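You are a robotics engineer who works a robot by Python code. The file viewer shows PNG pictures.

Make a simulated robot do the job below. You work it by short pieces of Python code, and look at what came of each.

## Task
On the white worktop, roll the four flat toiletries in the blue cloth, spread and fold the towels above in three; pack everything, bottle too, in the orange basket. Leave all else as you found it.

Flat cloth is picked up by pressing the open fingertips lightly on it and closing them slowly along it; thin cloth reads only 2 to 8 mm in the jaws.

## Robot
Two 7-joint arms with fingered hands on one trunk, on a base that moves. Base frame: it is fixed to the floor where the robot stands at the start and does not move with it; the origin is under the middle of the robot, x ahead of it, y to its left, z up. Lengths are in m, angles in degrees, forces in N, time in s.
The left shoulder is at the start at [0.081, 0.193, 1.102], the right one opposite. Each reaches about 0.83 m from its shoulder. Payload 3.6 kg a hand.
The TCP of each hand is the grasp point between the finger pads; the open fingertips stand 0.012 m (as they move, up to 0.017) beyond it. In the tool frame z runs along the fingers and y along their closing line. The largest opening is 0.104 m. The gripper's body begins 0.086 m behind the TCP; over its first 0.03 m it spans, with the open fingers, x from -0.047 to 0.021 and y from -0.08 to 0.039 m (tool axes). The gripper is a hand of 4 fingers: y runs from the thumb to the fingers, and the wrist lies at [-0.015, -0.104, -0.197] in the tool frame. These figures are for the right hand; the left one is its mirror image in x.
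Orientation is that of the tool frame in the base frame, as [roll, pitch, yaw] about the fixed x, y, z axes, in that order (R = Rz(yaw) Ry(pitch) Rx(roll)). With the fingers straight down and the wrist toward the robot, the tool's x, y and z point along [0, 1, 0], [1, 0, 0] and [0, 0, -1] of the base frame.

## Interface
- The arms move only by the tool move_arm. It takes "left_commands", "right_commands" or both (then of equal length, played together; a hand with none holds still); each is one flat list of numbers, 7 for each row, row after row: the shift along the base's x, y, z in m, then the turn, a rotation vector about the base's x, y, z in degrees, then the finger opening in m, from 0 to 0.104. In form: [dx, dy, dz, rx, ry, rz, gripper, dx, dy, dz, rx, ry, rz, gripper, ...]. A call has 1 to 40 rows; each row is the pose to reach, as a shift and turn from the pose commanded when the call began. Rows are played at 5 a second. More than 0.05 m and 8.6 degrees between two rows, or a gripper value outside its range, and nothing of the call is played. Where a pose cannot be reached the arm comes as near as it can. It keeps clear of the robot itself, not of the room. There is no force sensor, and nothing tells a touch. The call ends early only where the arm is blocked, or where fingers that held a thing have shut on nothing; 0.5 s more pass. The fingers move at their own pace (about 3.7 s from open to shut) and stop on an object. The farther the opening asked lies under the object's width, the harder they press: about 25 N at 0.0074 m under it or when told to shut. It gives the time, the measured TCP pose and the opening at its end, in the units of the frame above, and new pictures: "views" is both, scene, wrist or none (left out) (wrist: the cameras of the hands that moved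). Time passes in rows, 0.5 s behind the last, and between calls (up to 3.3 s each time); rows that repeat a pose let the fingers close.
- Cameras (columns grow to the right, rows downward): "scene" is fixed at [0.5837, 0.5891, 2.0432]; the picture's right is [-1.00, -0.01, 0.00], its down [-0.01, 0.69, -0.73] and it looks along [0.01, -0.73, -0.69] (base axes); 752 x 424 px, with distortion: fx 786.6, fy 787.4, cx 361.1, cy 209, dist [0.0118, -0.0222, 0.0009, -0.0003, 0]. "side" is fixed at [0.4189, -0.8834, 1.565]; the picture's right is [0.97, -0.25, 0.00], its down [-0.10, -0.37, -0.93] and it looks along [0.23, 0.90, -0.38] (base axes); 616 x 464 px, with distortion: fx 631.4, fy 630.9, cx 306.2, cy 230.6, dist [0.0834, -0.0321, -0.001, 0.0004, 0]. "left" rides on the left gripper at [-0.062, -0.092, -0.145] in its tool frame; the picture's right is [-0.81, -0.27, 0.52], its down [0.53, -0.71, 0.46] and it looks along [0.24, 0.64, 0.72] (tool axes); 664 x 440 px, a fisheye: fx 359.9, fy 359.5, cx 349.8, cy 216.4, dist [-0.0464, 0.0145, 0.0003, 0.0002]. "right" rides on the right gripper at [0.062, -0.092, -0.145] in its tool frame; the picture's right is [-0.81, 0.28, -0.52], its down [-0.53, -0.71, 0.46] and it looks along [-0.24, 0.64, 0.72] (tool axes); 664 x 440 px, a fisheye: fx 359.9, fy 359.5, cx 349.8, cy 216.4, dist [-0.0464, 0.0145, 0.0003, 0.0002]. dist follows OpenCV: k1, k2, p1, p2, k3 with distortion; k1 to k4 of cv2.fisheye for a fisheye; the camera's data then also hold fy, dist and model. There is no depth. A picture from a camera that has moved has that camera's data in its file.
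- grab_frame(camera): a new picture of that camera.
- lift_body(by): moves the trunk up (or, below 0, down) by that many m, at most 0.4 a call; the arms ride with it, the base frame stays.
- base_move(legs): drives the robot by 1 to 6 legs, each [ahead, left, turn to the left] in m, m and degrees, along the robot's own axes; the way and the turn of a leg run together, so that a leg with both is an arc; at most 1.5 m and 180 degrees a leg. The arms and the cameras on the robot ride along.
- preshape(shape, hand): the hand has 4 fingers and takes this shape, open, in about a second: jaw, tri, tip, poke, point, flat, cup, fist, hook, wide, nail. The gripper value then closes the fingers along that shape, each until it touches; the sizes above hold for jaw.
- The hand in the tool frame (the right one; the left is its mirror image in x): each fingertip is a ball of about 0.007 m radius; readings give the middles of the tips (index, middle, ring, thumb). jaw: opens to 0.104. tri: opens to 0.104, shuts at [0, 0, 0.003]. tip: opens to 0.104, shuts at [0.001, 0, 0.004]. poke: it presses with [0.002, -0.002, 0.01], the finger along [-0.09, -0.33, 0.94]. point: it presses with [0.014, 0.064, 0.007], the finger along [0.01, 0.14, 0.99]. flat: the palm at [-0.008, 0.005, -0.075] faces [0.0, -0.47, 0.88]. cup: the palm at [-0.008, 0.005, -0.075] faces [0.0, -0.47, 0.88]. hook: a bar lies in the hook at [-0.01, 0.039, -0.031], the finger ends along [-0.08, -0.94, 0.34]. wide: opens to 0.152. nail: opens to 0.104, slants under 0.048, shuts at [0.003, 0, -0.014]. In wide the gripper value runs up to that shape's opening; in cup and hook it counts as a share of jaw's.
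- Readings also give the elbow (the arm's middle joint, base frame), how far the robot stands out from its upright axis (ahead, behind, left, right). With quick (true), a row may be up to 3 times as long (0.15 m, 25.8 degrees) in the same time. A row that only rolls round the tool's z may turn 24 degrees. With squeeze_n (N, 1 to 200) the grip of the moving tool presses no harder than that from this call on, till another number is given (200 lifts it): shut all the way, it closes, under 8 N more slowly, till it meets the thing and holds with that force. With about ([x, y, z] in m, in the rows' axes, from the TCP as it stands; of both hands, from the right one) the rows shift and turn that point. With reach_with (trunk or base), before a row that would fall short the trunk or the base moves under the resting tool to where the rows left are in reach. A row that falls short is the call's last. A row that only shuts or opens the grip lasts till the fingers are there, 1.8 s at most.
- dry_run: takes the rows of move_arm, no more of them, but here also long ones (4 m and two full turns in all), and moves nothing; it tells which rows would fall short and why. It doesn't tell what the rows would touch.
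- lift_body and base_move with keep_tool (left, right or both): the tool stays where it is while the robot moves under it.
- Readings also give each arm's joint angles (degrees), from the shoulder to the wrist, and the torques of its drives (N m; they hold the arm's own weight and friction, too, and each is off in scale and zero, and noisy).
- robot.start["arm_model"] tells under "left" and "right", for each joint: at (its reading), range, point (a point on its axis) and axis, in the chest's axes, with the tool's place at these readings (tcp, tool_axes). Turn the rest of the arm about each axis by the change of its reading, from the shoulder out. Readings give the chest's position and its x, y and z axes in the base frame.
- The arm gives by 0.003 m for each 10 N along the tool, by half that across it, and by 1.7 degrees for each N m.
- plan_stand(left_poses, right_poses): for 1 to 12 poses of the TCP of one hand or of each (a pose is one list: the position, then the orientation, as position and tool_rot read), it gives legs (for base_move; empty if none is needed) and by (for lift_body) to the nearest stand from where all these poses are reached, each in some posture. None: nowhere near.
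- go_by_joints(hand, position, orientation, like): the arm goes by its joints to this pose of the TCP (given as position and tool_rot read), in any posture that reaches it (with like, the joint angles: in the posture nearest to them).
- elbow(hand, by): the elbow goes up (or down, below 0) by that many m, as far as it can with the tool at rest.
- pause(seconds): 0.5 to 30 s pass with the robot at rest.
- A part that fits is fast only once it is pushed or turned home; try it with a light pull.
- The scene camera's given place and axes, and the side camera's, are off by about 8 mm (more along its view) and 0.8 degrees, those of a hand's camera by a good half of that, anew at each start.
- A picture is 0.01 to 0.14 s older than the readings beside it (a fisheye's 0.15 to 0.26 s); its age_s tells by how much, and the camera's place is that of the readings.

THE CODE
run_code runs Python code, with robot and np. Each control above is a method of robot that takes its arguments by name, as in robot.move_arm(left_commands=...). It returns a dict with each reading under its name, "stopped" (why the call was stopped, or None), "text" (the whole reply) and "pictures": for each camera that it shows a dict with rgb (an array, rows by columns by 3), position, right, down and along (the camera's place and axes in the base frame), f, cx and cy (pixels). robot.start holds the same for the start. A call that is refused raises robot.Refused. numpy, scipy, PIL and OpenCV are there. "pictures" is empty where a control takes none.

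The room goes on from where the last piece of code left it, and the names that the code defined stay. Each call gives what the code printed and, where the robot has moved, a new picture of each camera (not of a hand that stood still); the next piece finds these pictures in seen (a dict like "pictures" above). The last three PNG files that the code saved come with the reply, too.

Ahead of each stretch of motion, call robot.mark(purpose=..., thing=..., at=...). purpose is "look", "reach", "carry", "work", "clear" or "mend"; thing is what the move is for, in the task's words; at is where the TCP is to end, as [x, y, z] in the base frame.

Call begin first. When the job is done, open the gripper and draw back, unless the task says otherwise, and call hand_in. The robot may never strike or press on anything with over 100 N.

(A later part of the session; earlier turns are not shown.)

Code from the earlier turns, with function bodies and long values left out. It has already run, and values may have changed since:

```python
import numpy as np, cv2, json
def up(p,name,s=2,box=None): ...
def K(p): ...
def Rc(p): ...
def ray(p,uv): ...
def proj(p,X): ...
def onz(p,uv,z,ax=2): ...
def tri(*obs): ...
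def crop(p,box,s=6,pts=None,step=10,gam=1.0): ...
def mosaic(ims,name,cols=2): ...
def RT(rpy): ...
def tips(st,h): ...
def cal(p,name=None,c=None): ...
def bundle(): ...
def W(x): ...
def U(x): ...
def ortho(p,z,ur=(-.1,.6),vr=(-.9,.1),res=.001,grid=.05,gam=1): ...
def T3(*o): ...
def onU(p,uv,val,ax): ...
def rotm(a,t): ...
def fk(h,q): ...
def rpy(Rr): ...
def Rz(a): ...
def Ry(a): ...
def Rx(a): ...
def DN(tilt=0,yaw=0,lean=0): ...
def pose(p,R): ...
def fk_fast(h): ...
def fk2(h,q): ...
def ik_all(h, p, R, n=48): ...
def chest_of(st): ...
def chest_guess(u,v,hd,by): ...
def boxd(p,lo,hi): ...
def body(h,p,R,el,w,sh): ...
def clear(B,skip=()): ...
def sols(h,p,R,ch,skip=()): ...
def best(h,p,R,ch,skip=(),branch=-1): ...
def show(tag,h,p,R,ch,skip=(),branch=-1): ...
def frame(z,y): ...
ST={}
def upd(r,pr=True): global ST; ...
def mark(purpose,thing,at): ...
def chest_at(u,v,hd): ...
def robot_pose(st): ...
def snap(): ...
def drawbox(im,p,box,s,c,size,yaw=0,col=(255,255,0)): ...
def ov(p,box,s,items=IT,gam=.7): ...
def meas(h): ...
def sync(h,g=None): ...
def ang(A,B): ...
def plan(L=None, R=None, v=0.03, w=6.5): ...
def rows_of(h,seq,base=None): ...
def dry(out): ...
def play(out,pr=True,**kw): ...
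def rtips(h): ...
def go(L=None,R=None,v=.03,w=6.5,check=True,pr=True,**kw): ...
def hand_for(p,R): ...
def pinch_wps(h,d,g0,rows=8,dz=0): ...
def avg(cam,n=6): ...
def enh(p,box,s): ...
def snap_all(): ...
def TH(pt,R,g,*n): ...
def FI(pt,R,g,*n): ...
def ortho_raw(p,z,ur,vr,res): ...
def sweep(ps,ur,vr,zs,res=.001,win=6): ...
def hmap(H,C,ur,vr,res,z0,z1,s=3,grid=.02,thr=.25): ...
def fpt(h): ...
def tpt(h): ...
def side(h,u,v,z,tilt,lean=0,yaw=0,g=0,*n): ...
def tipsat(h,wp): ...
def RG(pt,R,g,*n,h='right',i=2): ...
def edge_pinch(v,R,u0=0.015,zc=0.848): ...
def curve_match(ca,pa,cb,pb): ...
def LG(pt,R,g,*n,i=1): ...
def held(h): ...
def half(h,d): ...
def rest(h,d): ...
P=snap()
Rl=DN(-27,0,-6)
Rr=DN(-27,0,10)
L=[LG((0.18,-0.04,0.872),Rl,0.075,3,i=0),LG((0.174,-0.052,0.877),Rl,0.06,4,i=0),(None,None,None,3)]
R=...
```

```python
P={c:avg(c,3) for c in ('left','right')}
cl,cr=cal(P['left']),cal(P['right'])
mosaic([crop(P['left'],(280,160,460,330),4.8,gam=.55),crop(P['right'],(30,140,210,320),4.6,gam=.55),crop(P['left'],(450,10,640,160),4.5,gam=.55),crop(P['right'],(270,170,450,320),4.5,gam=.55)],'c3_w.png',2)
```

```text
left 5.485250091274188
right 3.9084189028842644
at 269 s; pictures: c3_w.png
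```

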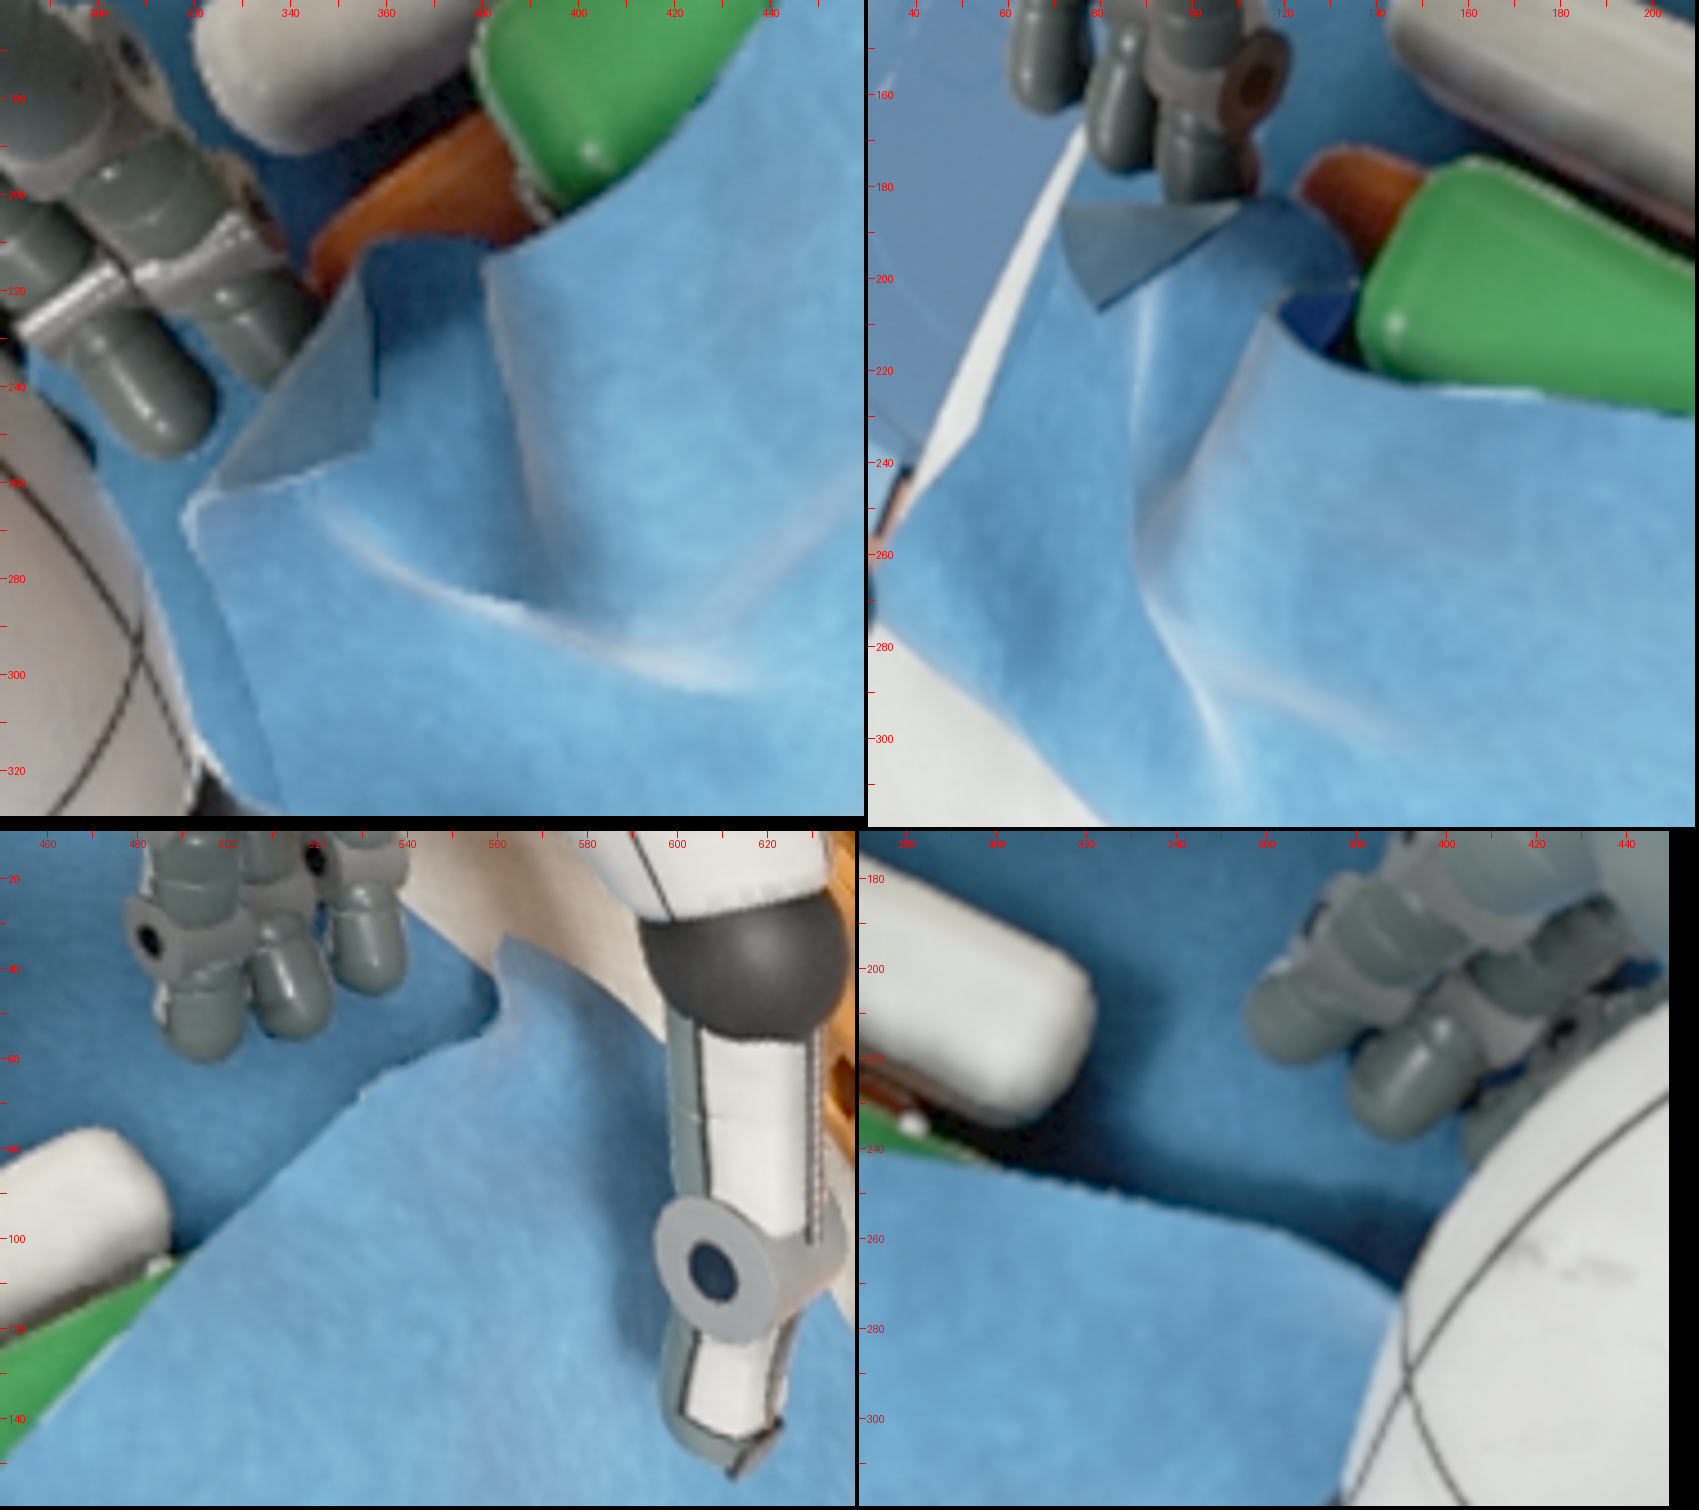

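```python
for a,b in [((358,253),(80,207)),((320,263),(72,184)),((355,215),(110,183)),((381,215),(119,206)),((403,192),(144,210)),((485,107),(282,235)),((372,209),(130,190)),((375,284),(90,270))]:
    x,e=T3((cl,a),(cr,b)); print(a,x.round(4),e.round(4))
curve_match(cl,[(392,207),(410,197),(425,180),(495,101),(512,85),(530,69),(545,60)],cr,[(119,206),(128,218),(145,223),(175,225),(210,230),(270,240),(300,244),(330,250),(362,258),(378,265),(390,272)])
```

```text
(358, 253) [ 0.153  -0.0598  0.8946] [0.001 0.001]
(320, 263) [ 0.1597 -0.0346  0.8776] [0.0017 0.0017]
(355, 215) [ 0.1722 -0.0663  0.8881] [0.0012 0.0012]
(381, 215) [ 0.1649 -0.0787  0.8893] [0.0015 0.0015]
(403, 192) [ 0.1698 -0.0941  0.8912] [0.0011 0.0011]
(485, 107) [ 0.193  -0.1611  0.8771] [0.0013 0.0013]
(372, 209) [ 0.1741 -0.074   0.8759] [0.0004 0.0004]
(375, 284) [ 0.1291 -0.0628  0.872 ] [0.0105 0.0105]
(392, 207) [ 0.1648 -0.0854  0.901 ] 1.22 z range 0.899 0.903
(410, 197) [ 0.163  -0.0953  0.9095] 0.26 z range 0.908 0.911
(425, 180) [ 0.1642 -0.1044  0.92  ] 1.47 z range 0.917 0.92
(495, 101) [ 0.182  -0.1537  0.915 ] 0.25 z range 0.911 0.919
(512, 85) [ 0.1896 -0.1725  0.902 ] 0.11 z range 0.898 0.906
(530, 69) [ 0.1949 -0.1909  0.897 ] 0.12 z range 0.893 0.9
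(545, 60) [ 0.1983 -0.2078  0.89  ] 0.08 z range 0.887 0.892
at 269 s; pictures: none, as the robot has not moved
```

```python
L=[LG((0.174,-0.052,0.878),Rl,0.055,3,i=0),LG((0.173,-0.052,0.879),Rl,0.045,3,i=0),LG((0.172,-0.052,0.881),Rl,0.03,5,i=0),LG((0.169,-0.052,0.883),Rl,0.012,5,i=0),LG((0.167,-0.052,0.884),Rl,0,3,i=0),(None,None,0,3)]
R=[RG((0.226,-0.243,0.854),Rr,0.08,3,i=1),RG((0.204,-0.245,0.857),Rr,0.065,3,i=1),RG((0.203,-0.245,0.884),Rr,0.04,5,i=1),RG((0.197,-0.245,0.894),Rr,0.014,5,i=1),RG((0.194,-0.245,0.897),Rr,0,3,i=1),(None,None,0,3)]
mark('mend','blue cloth',R[-2][0])
r=go(L,R,squeeze_n=15); print(held('left'),held('right'))
```

```text
left joints allow a turn about the tool's z of : [120.0, -120.0]
right joints allow a turn about the tool's z of : [100.0, -100.0]
left [ 0.1626 -0.0452  0.8895] z [-0.45 -0.1  -0.89] y [ 0.89  0.   -0.45] open 0.0017 q [92, 43, -95, 100, 68, -67, 65] el [-0.01  0.22  1.19]
right [ 0.1903 -0.2346  0.9058] z [-0.45  0.17 -0.88] y [ 0.89  0.01 -0.45] open 0.0 q [76, 32, -69, 92, 60, -81, 59] el [-0.01 -0.5   1.12]
0.0073 0.01
at 274 s; pictures: scene, right, left, side
```

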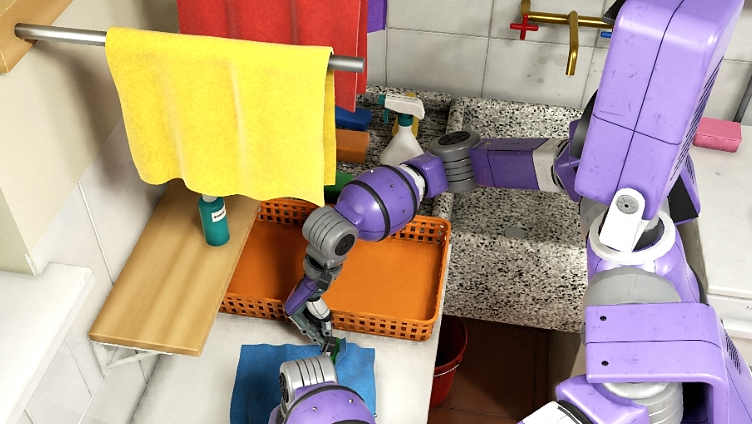

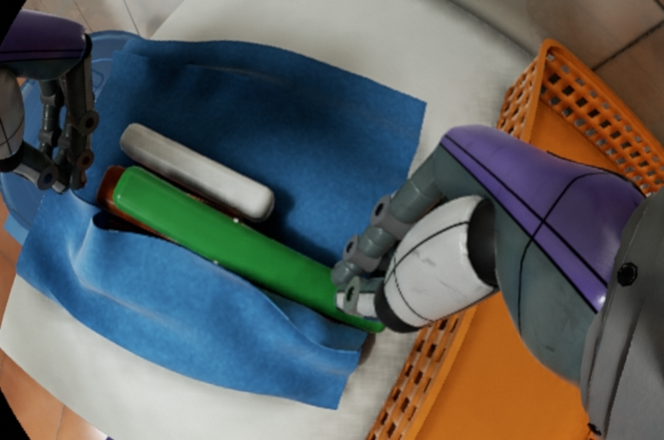

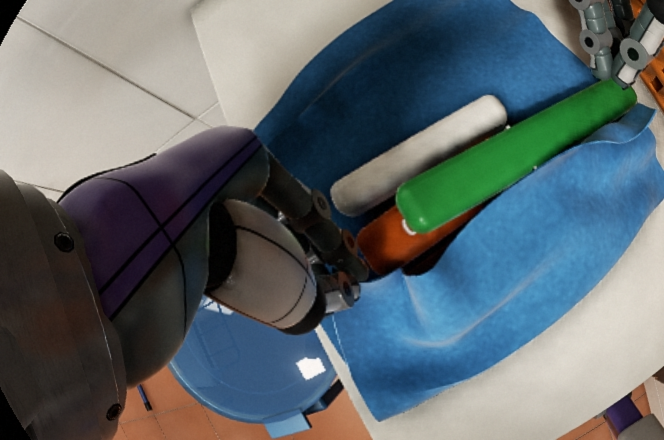

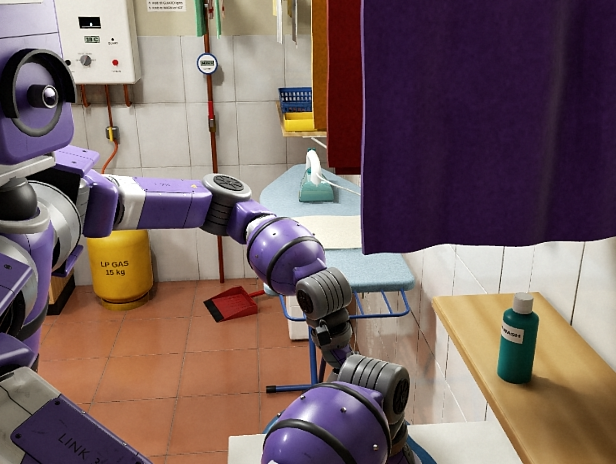

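```python
P=snap()
cl,cr=cal(P['left']),cal(P['right'])
mosaic([crop(P['left'],(290,210,490,370),4.4,gam=.55),crop(P['right'],(0,130,180,290),4.4,gam=.55),crop(P['left'],(500,60,664,210),5.2,gam=.55),crop(P['right'],(200,240,400,400),4.4,gam=.55)],'c3_x.png',2)
print(ST['left_fingertips'],ST['right_fingertips'])
```

```text
[[-0.0072, 0.0063, 0.0038], [0.0101, 0.0066, 0.0023], [0.0276, 0.0024, 0.0005], [0.0002, -0.0008, -0.0001]] [[0.0061, 0.0037, 0.0038], [-0.0111, 0.0031, 0.0041], [-0.0281, 0.0036, 0.0017], [-0.0003, -0.0066, 0.0025]]
at 274 s; pictures: c3_x.png
```

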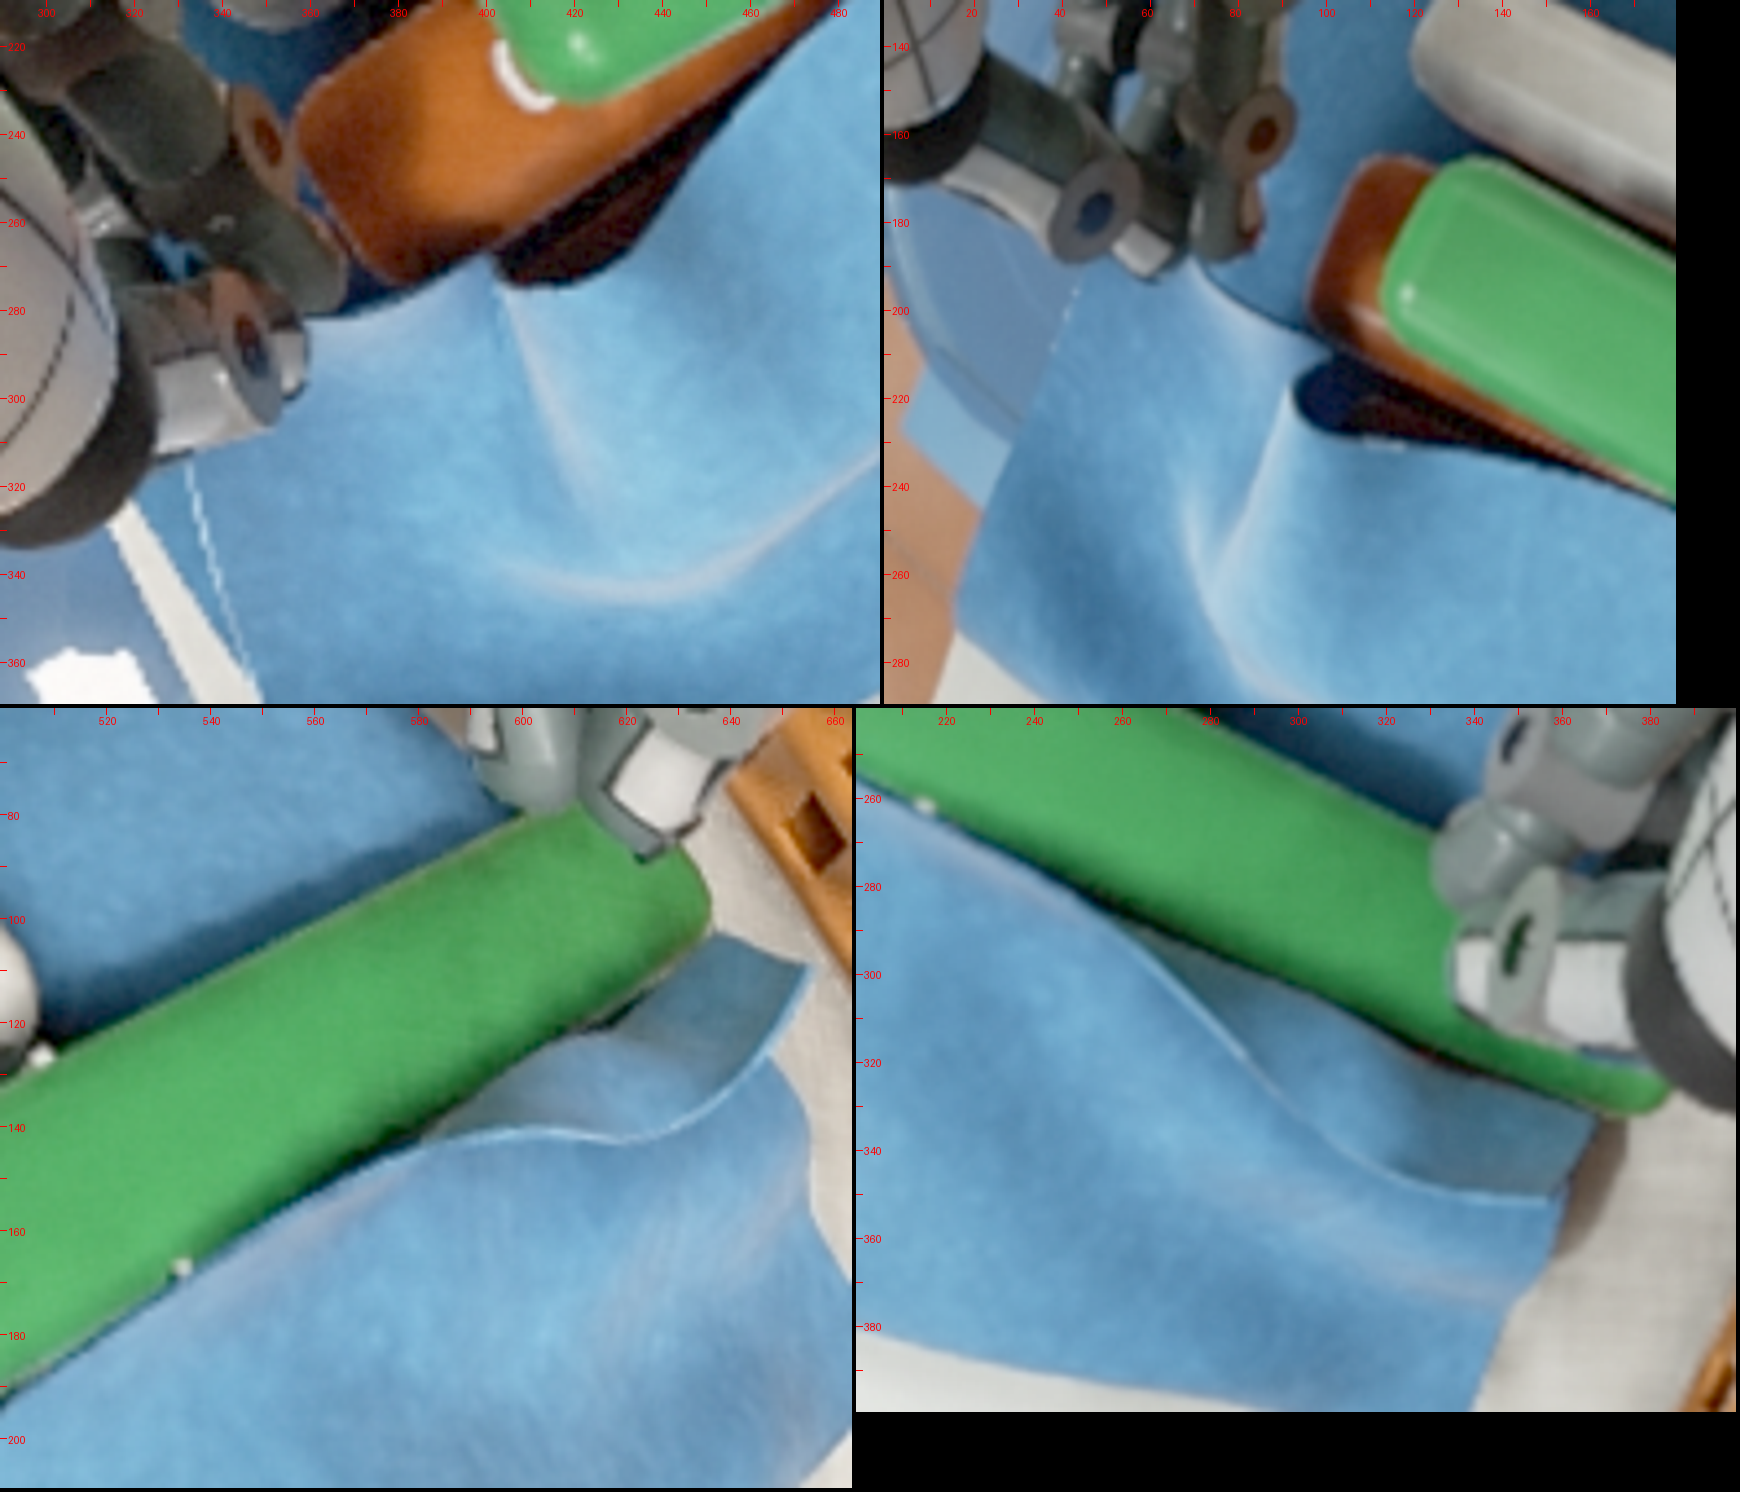

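```python
for a,b in [((656,109),(360,351)),((637,103),(369,333)),((534,167),(215,261)),((421,220),(119,196)),((583,142),(259,290)),((402,272),(97,213))]:
    x,e=T3((cl,a),(cr,b)); print(a,x.round(4),e.round(4))
curve_match(cl,[(648,124),(637,137),(620,143),(600,141),(583,142),(560,151)],cr,[(360,351),(340,350),(322,347),(305,336),(288,318),(272,302),(259,290),(240,277),(215,263)])
IT={'sun':((0.176,-0.107,0.853),(0.03,0.105,0.022),5),'tube':((0.211,-0.111,0.8555),(0.021,0.118,0.027),0)}
mosaic([ov(P['left'],(300,60,664,300),2.6,IT),ov(P['right'],(70,100,400,340),2.6,IT)],'c3_y.png',2)
```

```text
(656, 109) [ 0.1588 -0.2576  0.8868] [0.0005 0.0005]
(637, 103) [ 0.17   -0.2645  0.8651] [0.0002 0.0002]
(534, 167) [ 0.1688 -0.1623  0.88  ] [0.0002 0.0002]
(421, 220) [ 0.1728 -0.0945  0.8924] [0.0005 0.0005]
(583, 142) [ 0.1661 -0.1923  0.8895] [0.0007 0.0007]
(402, 272) [ 0.1553 -0.0725  0.8696] [0. 0.]
(648, 124) [ 0.1536 -0.2351  0.8975] 1.51 z range 0.875 0.9
(637, 137) [ 0.1514 -0.2395  0.875 ] 0.13 z range 0.845 0.878
(620, 143) [ 0.1543 -0.2242  0.8755] 0.28 z range 0.873 0.877
(600, 141) [ 0.1614 -0.2072  0.8825] 0.27 z range 0.88 0.884
(583, 142) [ 0.1657 -0.1948  0.8855] 0.09 z range 0.884 0.887
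(560, 151) [ 0.1681 -0.1786  0.886 ] 0.06 z range 0.883 0.889
at 274 s; pictures: c3_y.png
```

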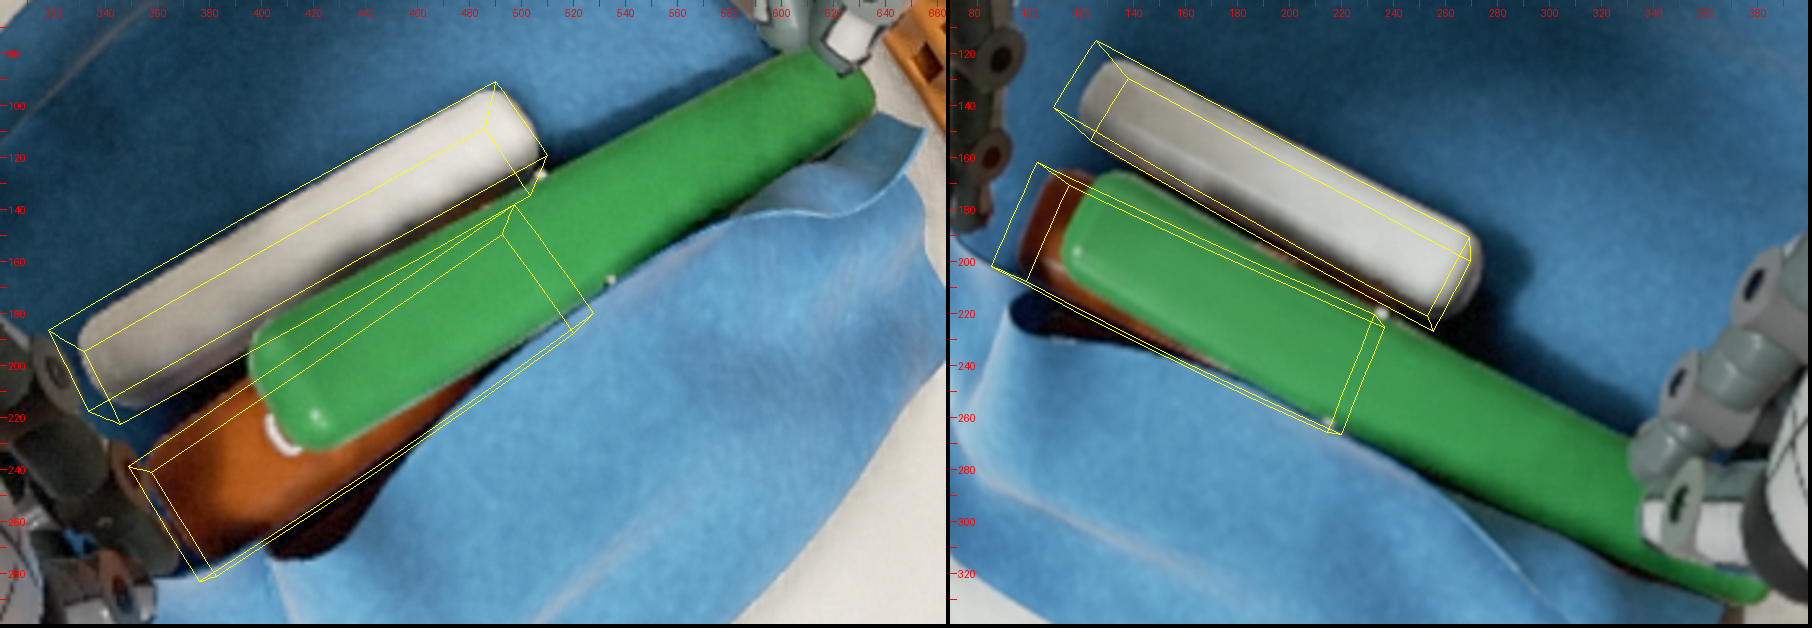

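```python
tl=tpt('left')
Rg=DN(-12,0,2)
mark('mend','green case',(0.182,-0.125,0.885))
L=[TH(tl+[0,0,.002],Rl,0.022,4),((0.178,-0.06,0.915),DN(-20,0,-3),0.036,3),((0.183,-0.123,0.915),Rg,0.038,3),((0.183,-0.123,0.8855),Rg,0.038,3),(None,None,0,1),(None,None,0,2)]
R=[((0.19,-0.25,0.925),DN(-27,0,14),0.015,4),((0.19,-0.285,0.945),DN(-20,0,22),0.03,3)]
r=go(L,R,squeeze_n=10); print(ST['left_opening'])
assert 0.012<ST['left_opening']<0.03
r=go([((0.186,-0.115,0.915),DN(-10,0,-5),0,3),((0.235,-0.09,0.915),DN(-5,0,-7),0,3),((0.272,-0.075,0.885),DN(0,3,-7),0,3)],None)
```

```text
left joints allow a turn about the tool's z of : [140.0, -120.0]
right joints allow a turn about the tool's z of : [140.0, -130.0]
left [ 0.1828 -0.1234  0.8854] z [-0.21  0.03 -0.98] y [ 0.98  0.   -0.21] open 0.0229 q [92, 29, -100, 102, 47, -74, 83] el [0.03 0.15 1.18]
right [ 0.1901 -0.2852  0.9447] z [-0.32  0.38 -0.87] y [ 0.94 -0.   -0.34] open 0.0284 q [72, 47, -62, 104, 64, -70, 60] el [-0.06 -0.57  1.13]
0.0229
left joints allow a turn about the tool's z of : [40.0, -110.0]
left [ 0.2717 -0.0749  0.8849] z [ 0.   -0.12 -0.99] y [ 1.    0.05 -0.01] open 0.0223 q [90, 36, -97, 94, 36, -56, 83] el [0.01 0.18 1.17]
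right [ 0.1902 -0.2851  0.9448] z [-0.32  0.38 -0.87] y [ 0.94 -0.   -0.34] open 0.0284 q [72, 47, -62, 104, 64, -70, 60] el [-0.06 -0.57  1.13]
at 281 s; pictures: scene, right, left, side
```

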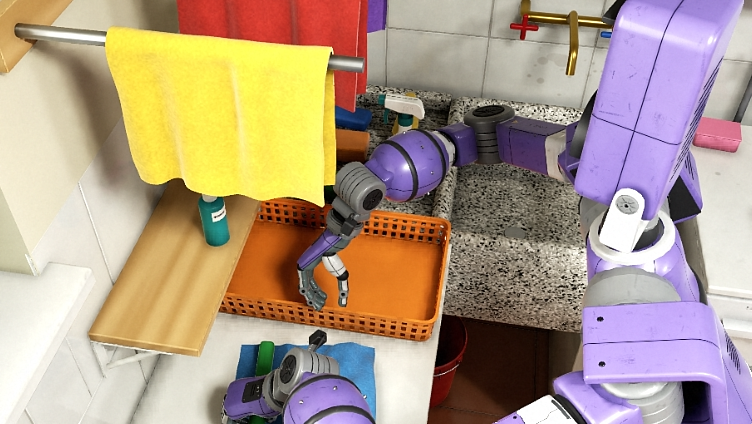

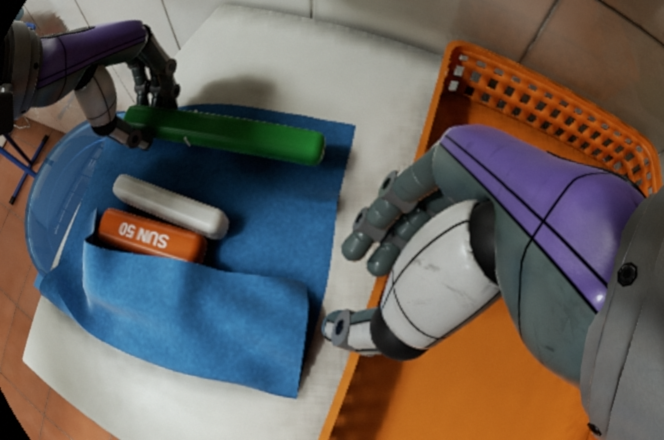

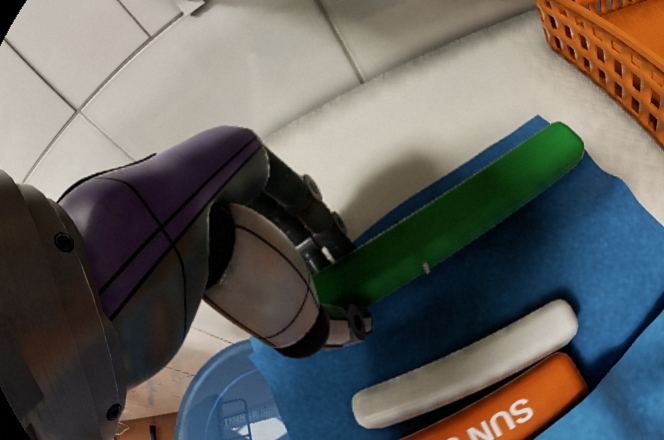

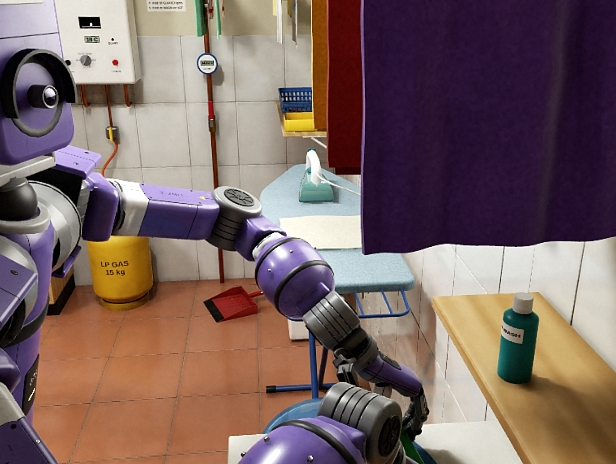

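```python
P=snap(); cl,cr=cal(P['left']),cal(P['right'])
print(T3((cl,(426,268)),(cr,(187,141))),T3((cl,(570,137)),(cr,(318,147))))
mark('mend','green case',(0.272,-0.075,0.863))
r=go([((0.272,-0.075,0.863),None,0,3)],None,pr=False)
r=go([(None,None,0.038,4),((0.268,-0.072,0.895),None,0.04,3),((0.2,-0.045,0.92),DN(-20,0,-5),0.05,4)],[None,((0.19,-0.27,0.935),DN(-22,0,16),0.04),((0.2,-0.215,0.92),DN(-22,0,8),0.05)])
P={c:avg(c,3) for c in ('scene','left','right')}
mosaic([ortho(cal(P[c]),0.86,(0.06,.36),(-.3,.04),.0005,gam=.55) for c in ('left','right')],'c3_z.png',2)
```

```text
(array([ 0.2653, -0.116 ,  0.8776]), array([0., 0.])) (array([ 0.2961, -0.2244,  0.8774]), array([0., 0.]))
left joints allow a turn about the tool's z of : [40.0, -110.0]
left joints allow a turn about the tool's z of : [120.0, -120.0]
right joints allow a turn about the tool's z of : [100.0, -110.0]
left [ 0.2001 -0.0454  0.9197] z [-0.34 -0.09 -0.94] y [ 0.94  0.   -0.34] open 0.049 q [96, 42, -96, 100, 65, -66, 66] el [0.   0.21 1.2 ]
right [ 0.2005 -0.2153  0.9198] z [-0.37  0.14 -0.92] y [ 0.93  0.   -0.37] open 0.0481 q [78, 29, -70, 94, 54, -82, 63] el [ 0.   -0.49  1.12]
scene 1.2825003345376689
left 6.845611993428259
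right 0.8550440397955458
at 286 s; pictures: scene, right, left, side, c3_z.png
```

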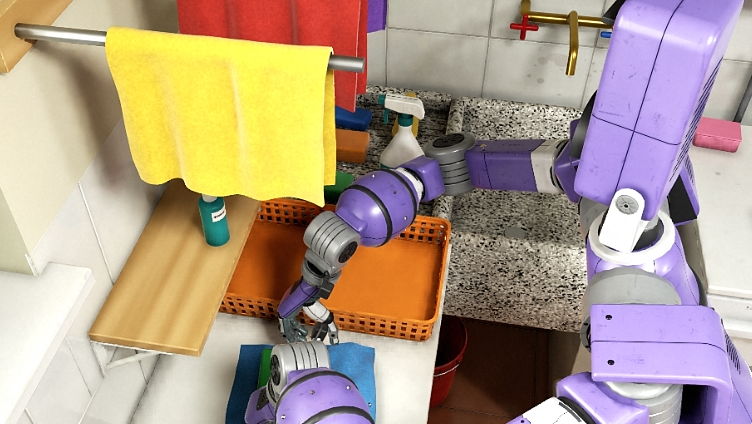

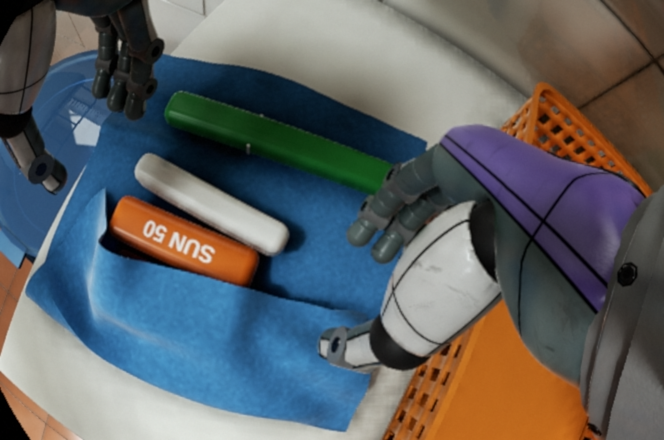

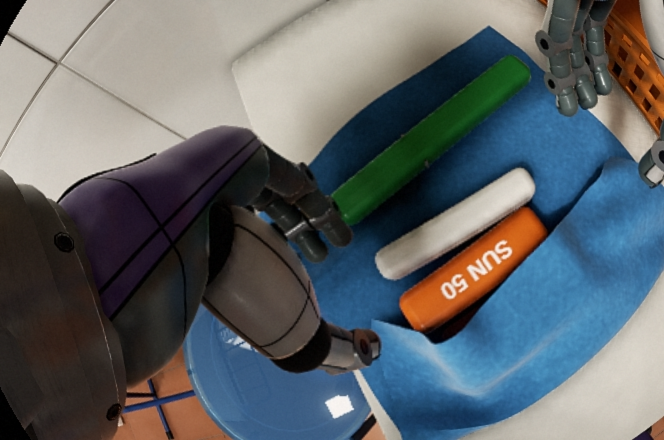

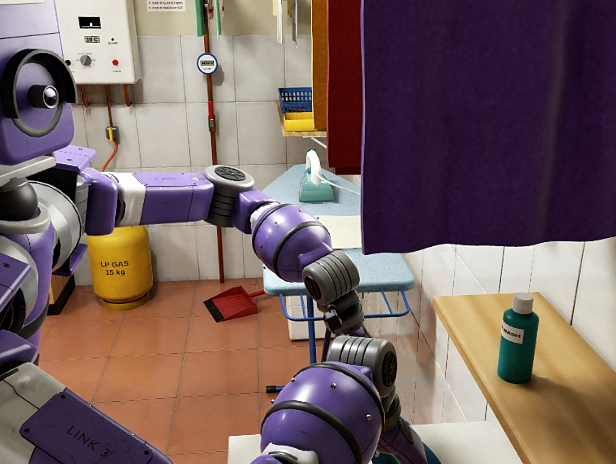

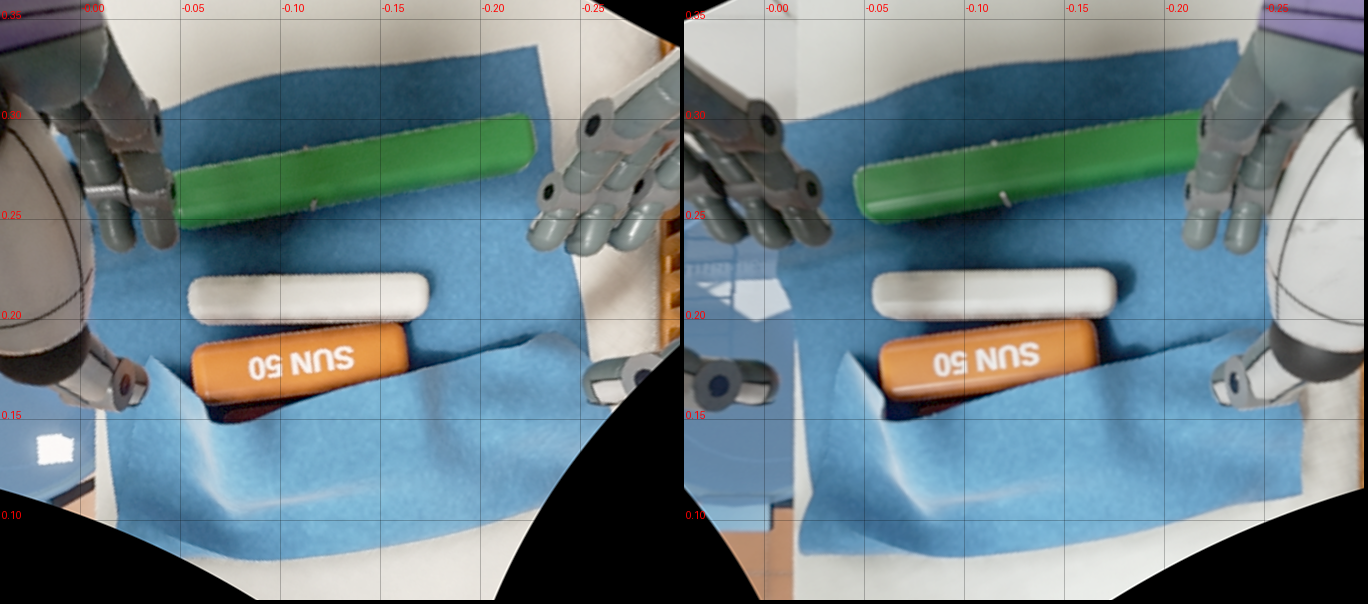

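```python
cl,cr=cal(P['left']),cal(P['right'])
mosaic([crop(P['left'],(350,290,510,430),5.2,gam=.55),crop(P['right'],(20,170,180,320),5,gam=.55),crop(P['left'],(524,130,664,270),6,gam=.55),crop(P['right'],(230,250,400,400),5,gam=.55)],'c4_a.png',2)
```

```text
at 286 s; pictures: c4_a.png
```

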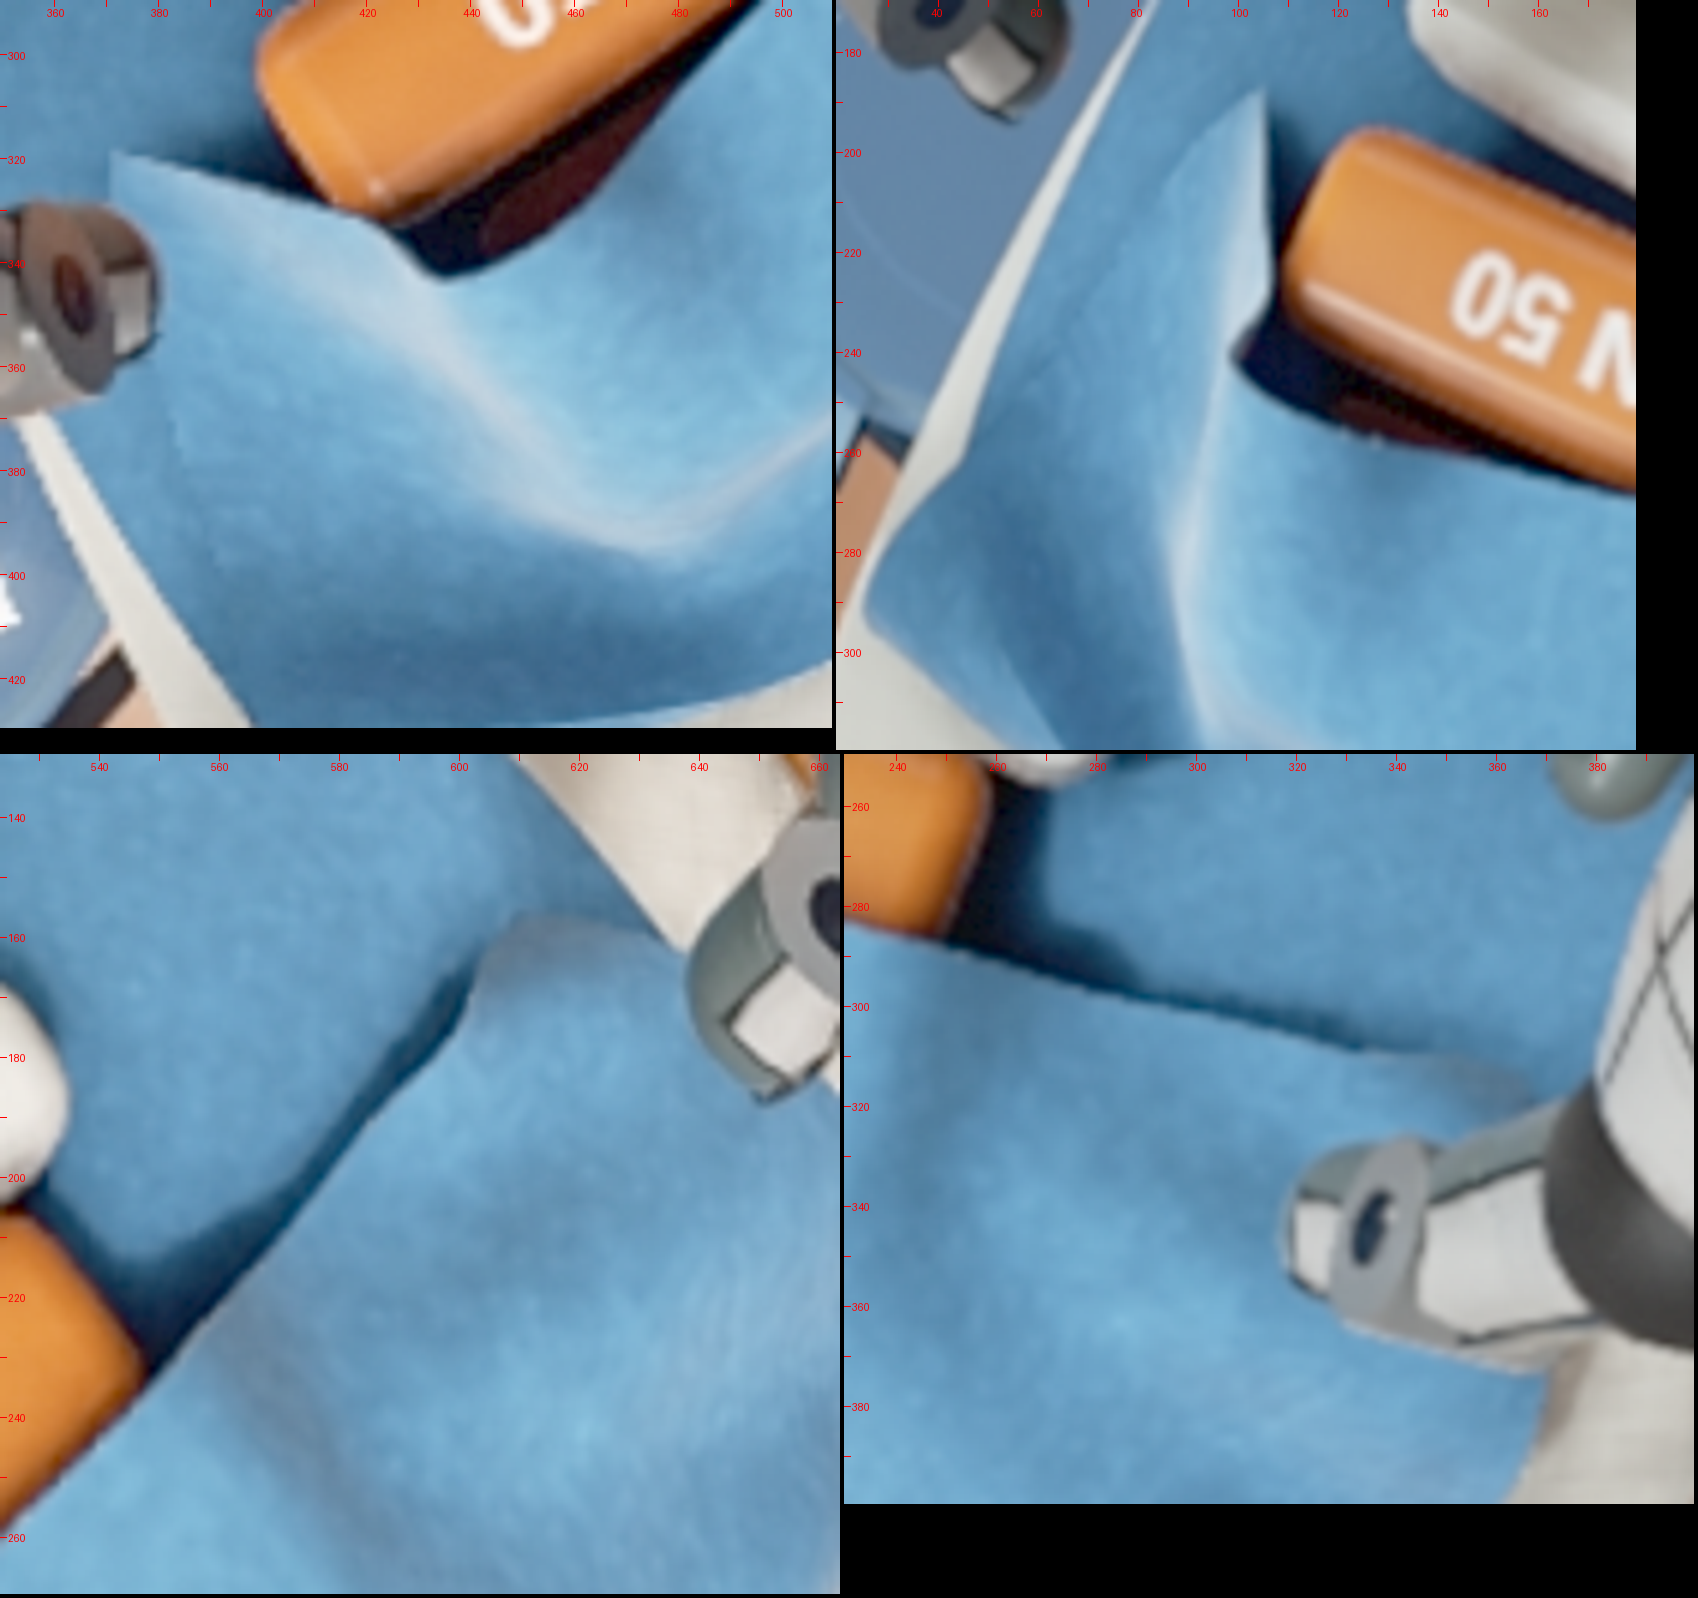

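```python
print(T3((cl,(371,319)),(cr,(104,187))),T3((cl,(422,333)),(cr,(106,229))),T3((cl,(435,343)),(cr,(99,241))))
curve_match(cl,[(450,339),(465,326),(480,306),(497,290),(530,252),(548,233),(566,214),(582,193),(598,176),(604,163)],cr,[(99,241),(108,251),(125,257),(150,261),(180,269),(230,283),(255,289),(285,298),(310,303),(335,309),(352,310),(366,316)])
```

```text
(array([ 0.1848, -0.0293,  0.8392]), array([0.0009, 0.0009])) (array([ 0.1602, -0.0618,  0.8641]), array([0.0009, 0.0009])) (array([ 0.1518, -0.0684,  0.8789]), array([0.001, 0.001]))
(450, 339) [ 0.1489 -0.0773  0.8785] 3.02 z range 0.866 0.886
(465, 326) [ 0.1535 -0.0895  0.905 ] 0.08 z range 0.896 0.911
(480, 306) [ 0.1581 -0.1013  0.8835] 0.01 z range 0.878 0.888
(497, 290) [ 0.1617 -0.1128  0.8985] 0.03 z range 0.892 0.903
(530, 252) [ 0.1704 -0.1424  0.8795] 0.04 z range 0.869 0.889
(548, 233) [ 0.1741 -0.1576  0.881 ] 0.09 z range 0.871 0.889
(566, 214) [ 0.1772 -0.1702  0.8915] 0.02 z range 0.881 0.899
(582, 193) [ 0.1842 -0.1987  0.864 ] 0.08 z range 0.852 0.873
(598, 176) [ 0.1856 -0.206   0.8845] 0.06 z range 0.873 0.894
(604, 163) [ 0.1936 -0.2323  0.855 ] 0.06 z range 0.847 0.862
at 286 s; pictures: none, as the robot has not moved
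```

```python
def TW(pt,R,g,*n,h='right'): return RG(pt,R,g,*n,h=h,i=3)
Tl=np.array([0.131,-0.039,0.8505]); Tr=np.array([0.146,-0.196,0.8645])
L=[TW(Tl+[0,0,.025],DN(-4,0,-2),0.048,4,h='left'),TW(Tl,DN(0,0,0),0.048,3,h='left'),TW(Tl,DN(0,0,0),0.03,5,h='left'),TW(Tl,DN(0,0,0),0.016,4,h='left')]
R=[TW(Tr+[0,0,.02],DN(-15,5,4),0.042,4),TW(Tr,DN(-14,5,3),0.042,3),TW(Tr,DN(-21,5,3),0.024,5),TW(Tr+[0,0,.002],DN(-26,5,3),0.014,4)]
for a,b in zip(L,R): print(tipsat('left',a).round(3).tolist(),tipsat('right',b).round(3).tolist())
mark('mend','blue cloth',L[-1][0])
r=go(L,R,squeeze_n=15); print(rtips('left'),rtips('right'))
P={c:avg(c,2) for c in ('left','right')}
mosaic([crop(P['left'],(270,170,470,380),4,gam=.55),crop(P['right'],(20,80,230,280),4,gam=.55),crop(P['left'],(480,30,664,200),4.5,gam=.55),crop(P['right'],(250,190,440,370),4.4,gam=.55)],'c4_b.png',2)
```

```text
[[0.194, -0.045, 0.87], [0.194, -0.028, 0.869], [0.195, -0.011, 0.873], [0.131, -0.039, 0.876]] [[0.2, -0.185, 0.869], [0.201, -0.202, 0.868], [0.205, -0.219, 0.87], [0.146, -0.196, 0.885]]
[[0.194, -0.045, 0.85], [0.194, -0.028, 0.849], [0.195, -0.011, 0.854], [0.131, -0.039, 0.85]] [[0.2, -0.185, 0.85], [0.202, -0.202, 0.849], [0.205, -0.219, 0.852], [0.146, -0.196, 0.864]]
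[[0.176, -0.045, 0.85], [0.176, -0.028, 0.849], [0.177, -0.011, 0.854], [0.131, -0.039, 0.85]] [[0.181, -0.187, 0.85], [0.182, -0.204, 0.849], [0.186, -0.221, 0.852], [0.146, -0.196, 0.864]]
[[0.162, -0.045, 0.85], [0.162, -0.028, 0.849], [0.163, -0.011, 0.854], [0.131, -0.039, 0.85]] [[0.171, -0.188, 0.853], [0.172, -0.205, 0.852], [0.176, -0.222, 0.855], [0.146, -0.196, 0.866]]
left joints allow a turn about the tool's z of : [60.0, -60.0]
right joints allow a turn about the tool's z of : [100.0, -100.0]
left [ 0.1476 -0.0394  0.8532] z [-0.01 -0.   -1.  ] y [ 1.   -0.   -0.01] open 0.0119 q [84, 47, -104, 118, 20, -68, 93] el [-0.03  0.23  1.16]
right [ 0.161  -0.1944  0.8626] z [-0.44  0.02 -0.9 ] y [ 0.9   0.08 -0.44] open 0.0136 q [75, 25, -76, 92, 52, -81, 60] el [ 0.   -0.47  1.1 ]
[[ 0.1583 -0.0453  0.8501]
 [ 0.159  -0.0281  0.8499]
 [ 0.1576 -0.0124  0.853 ]
 [ 0.1405 -0.0398  0.8524]] [[ 0.1678 -0.1873  0.856 ]
 [ 0.1717 -0.2035  0.8534]
 [ 0.1739 -0.2214  0.855 ]
 [ 0.1544 -0.1941  0.8664]]
left 6.57703313253012
right 3.1423751825483754
at 290 s; pictures: scene, right, left, side, c4_b.png
```

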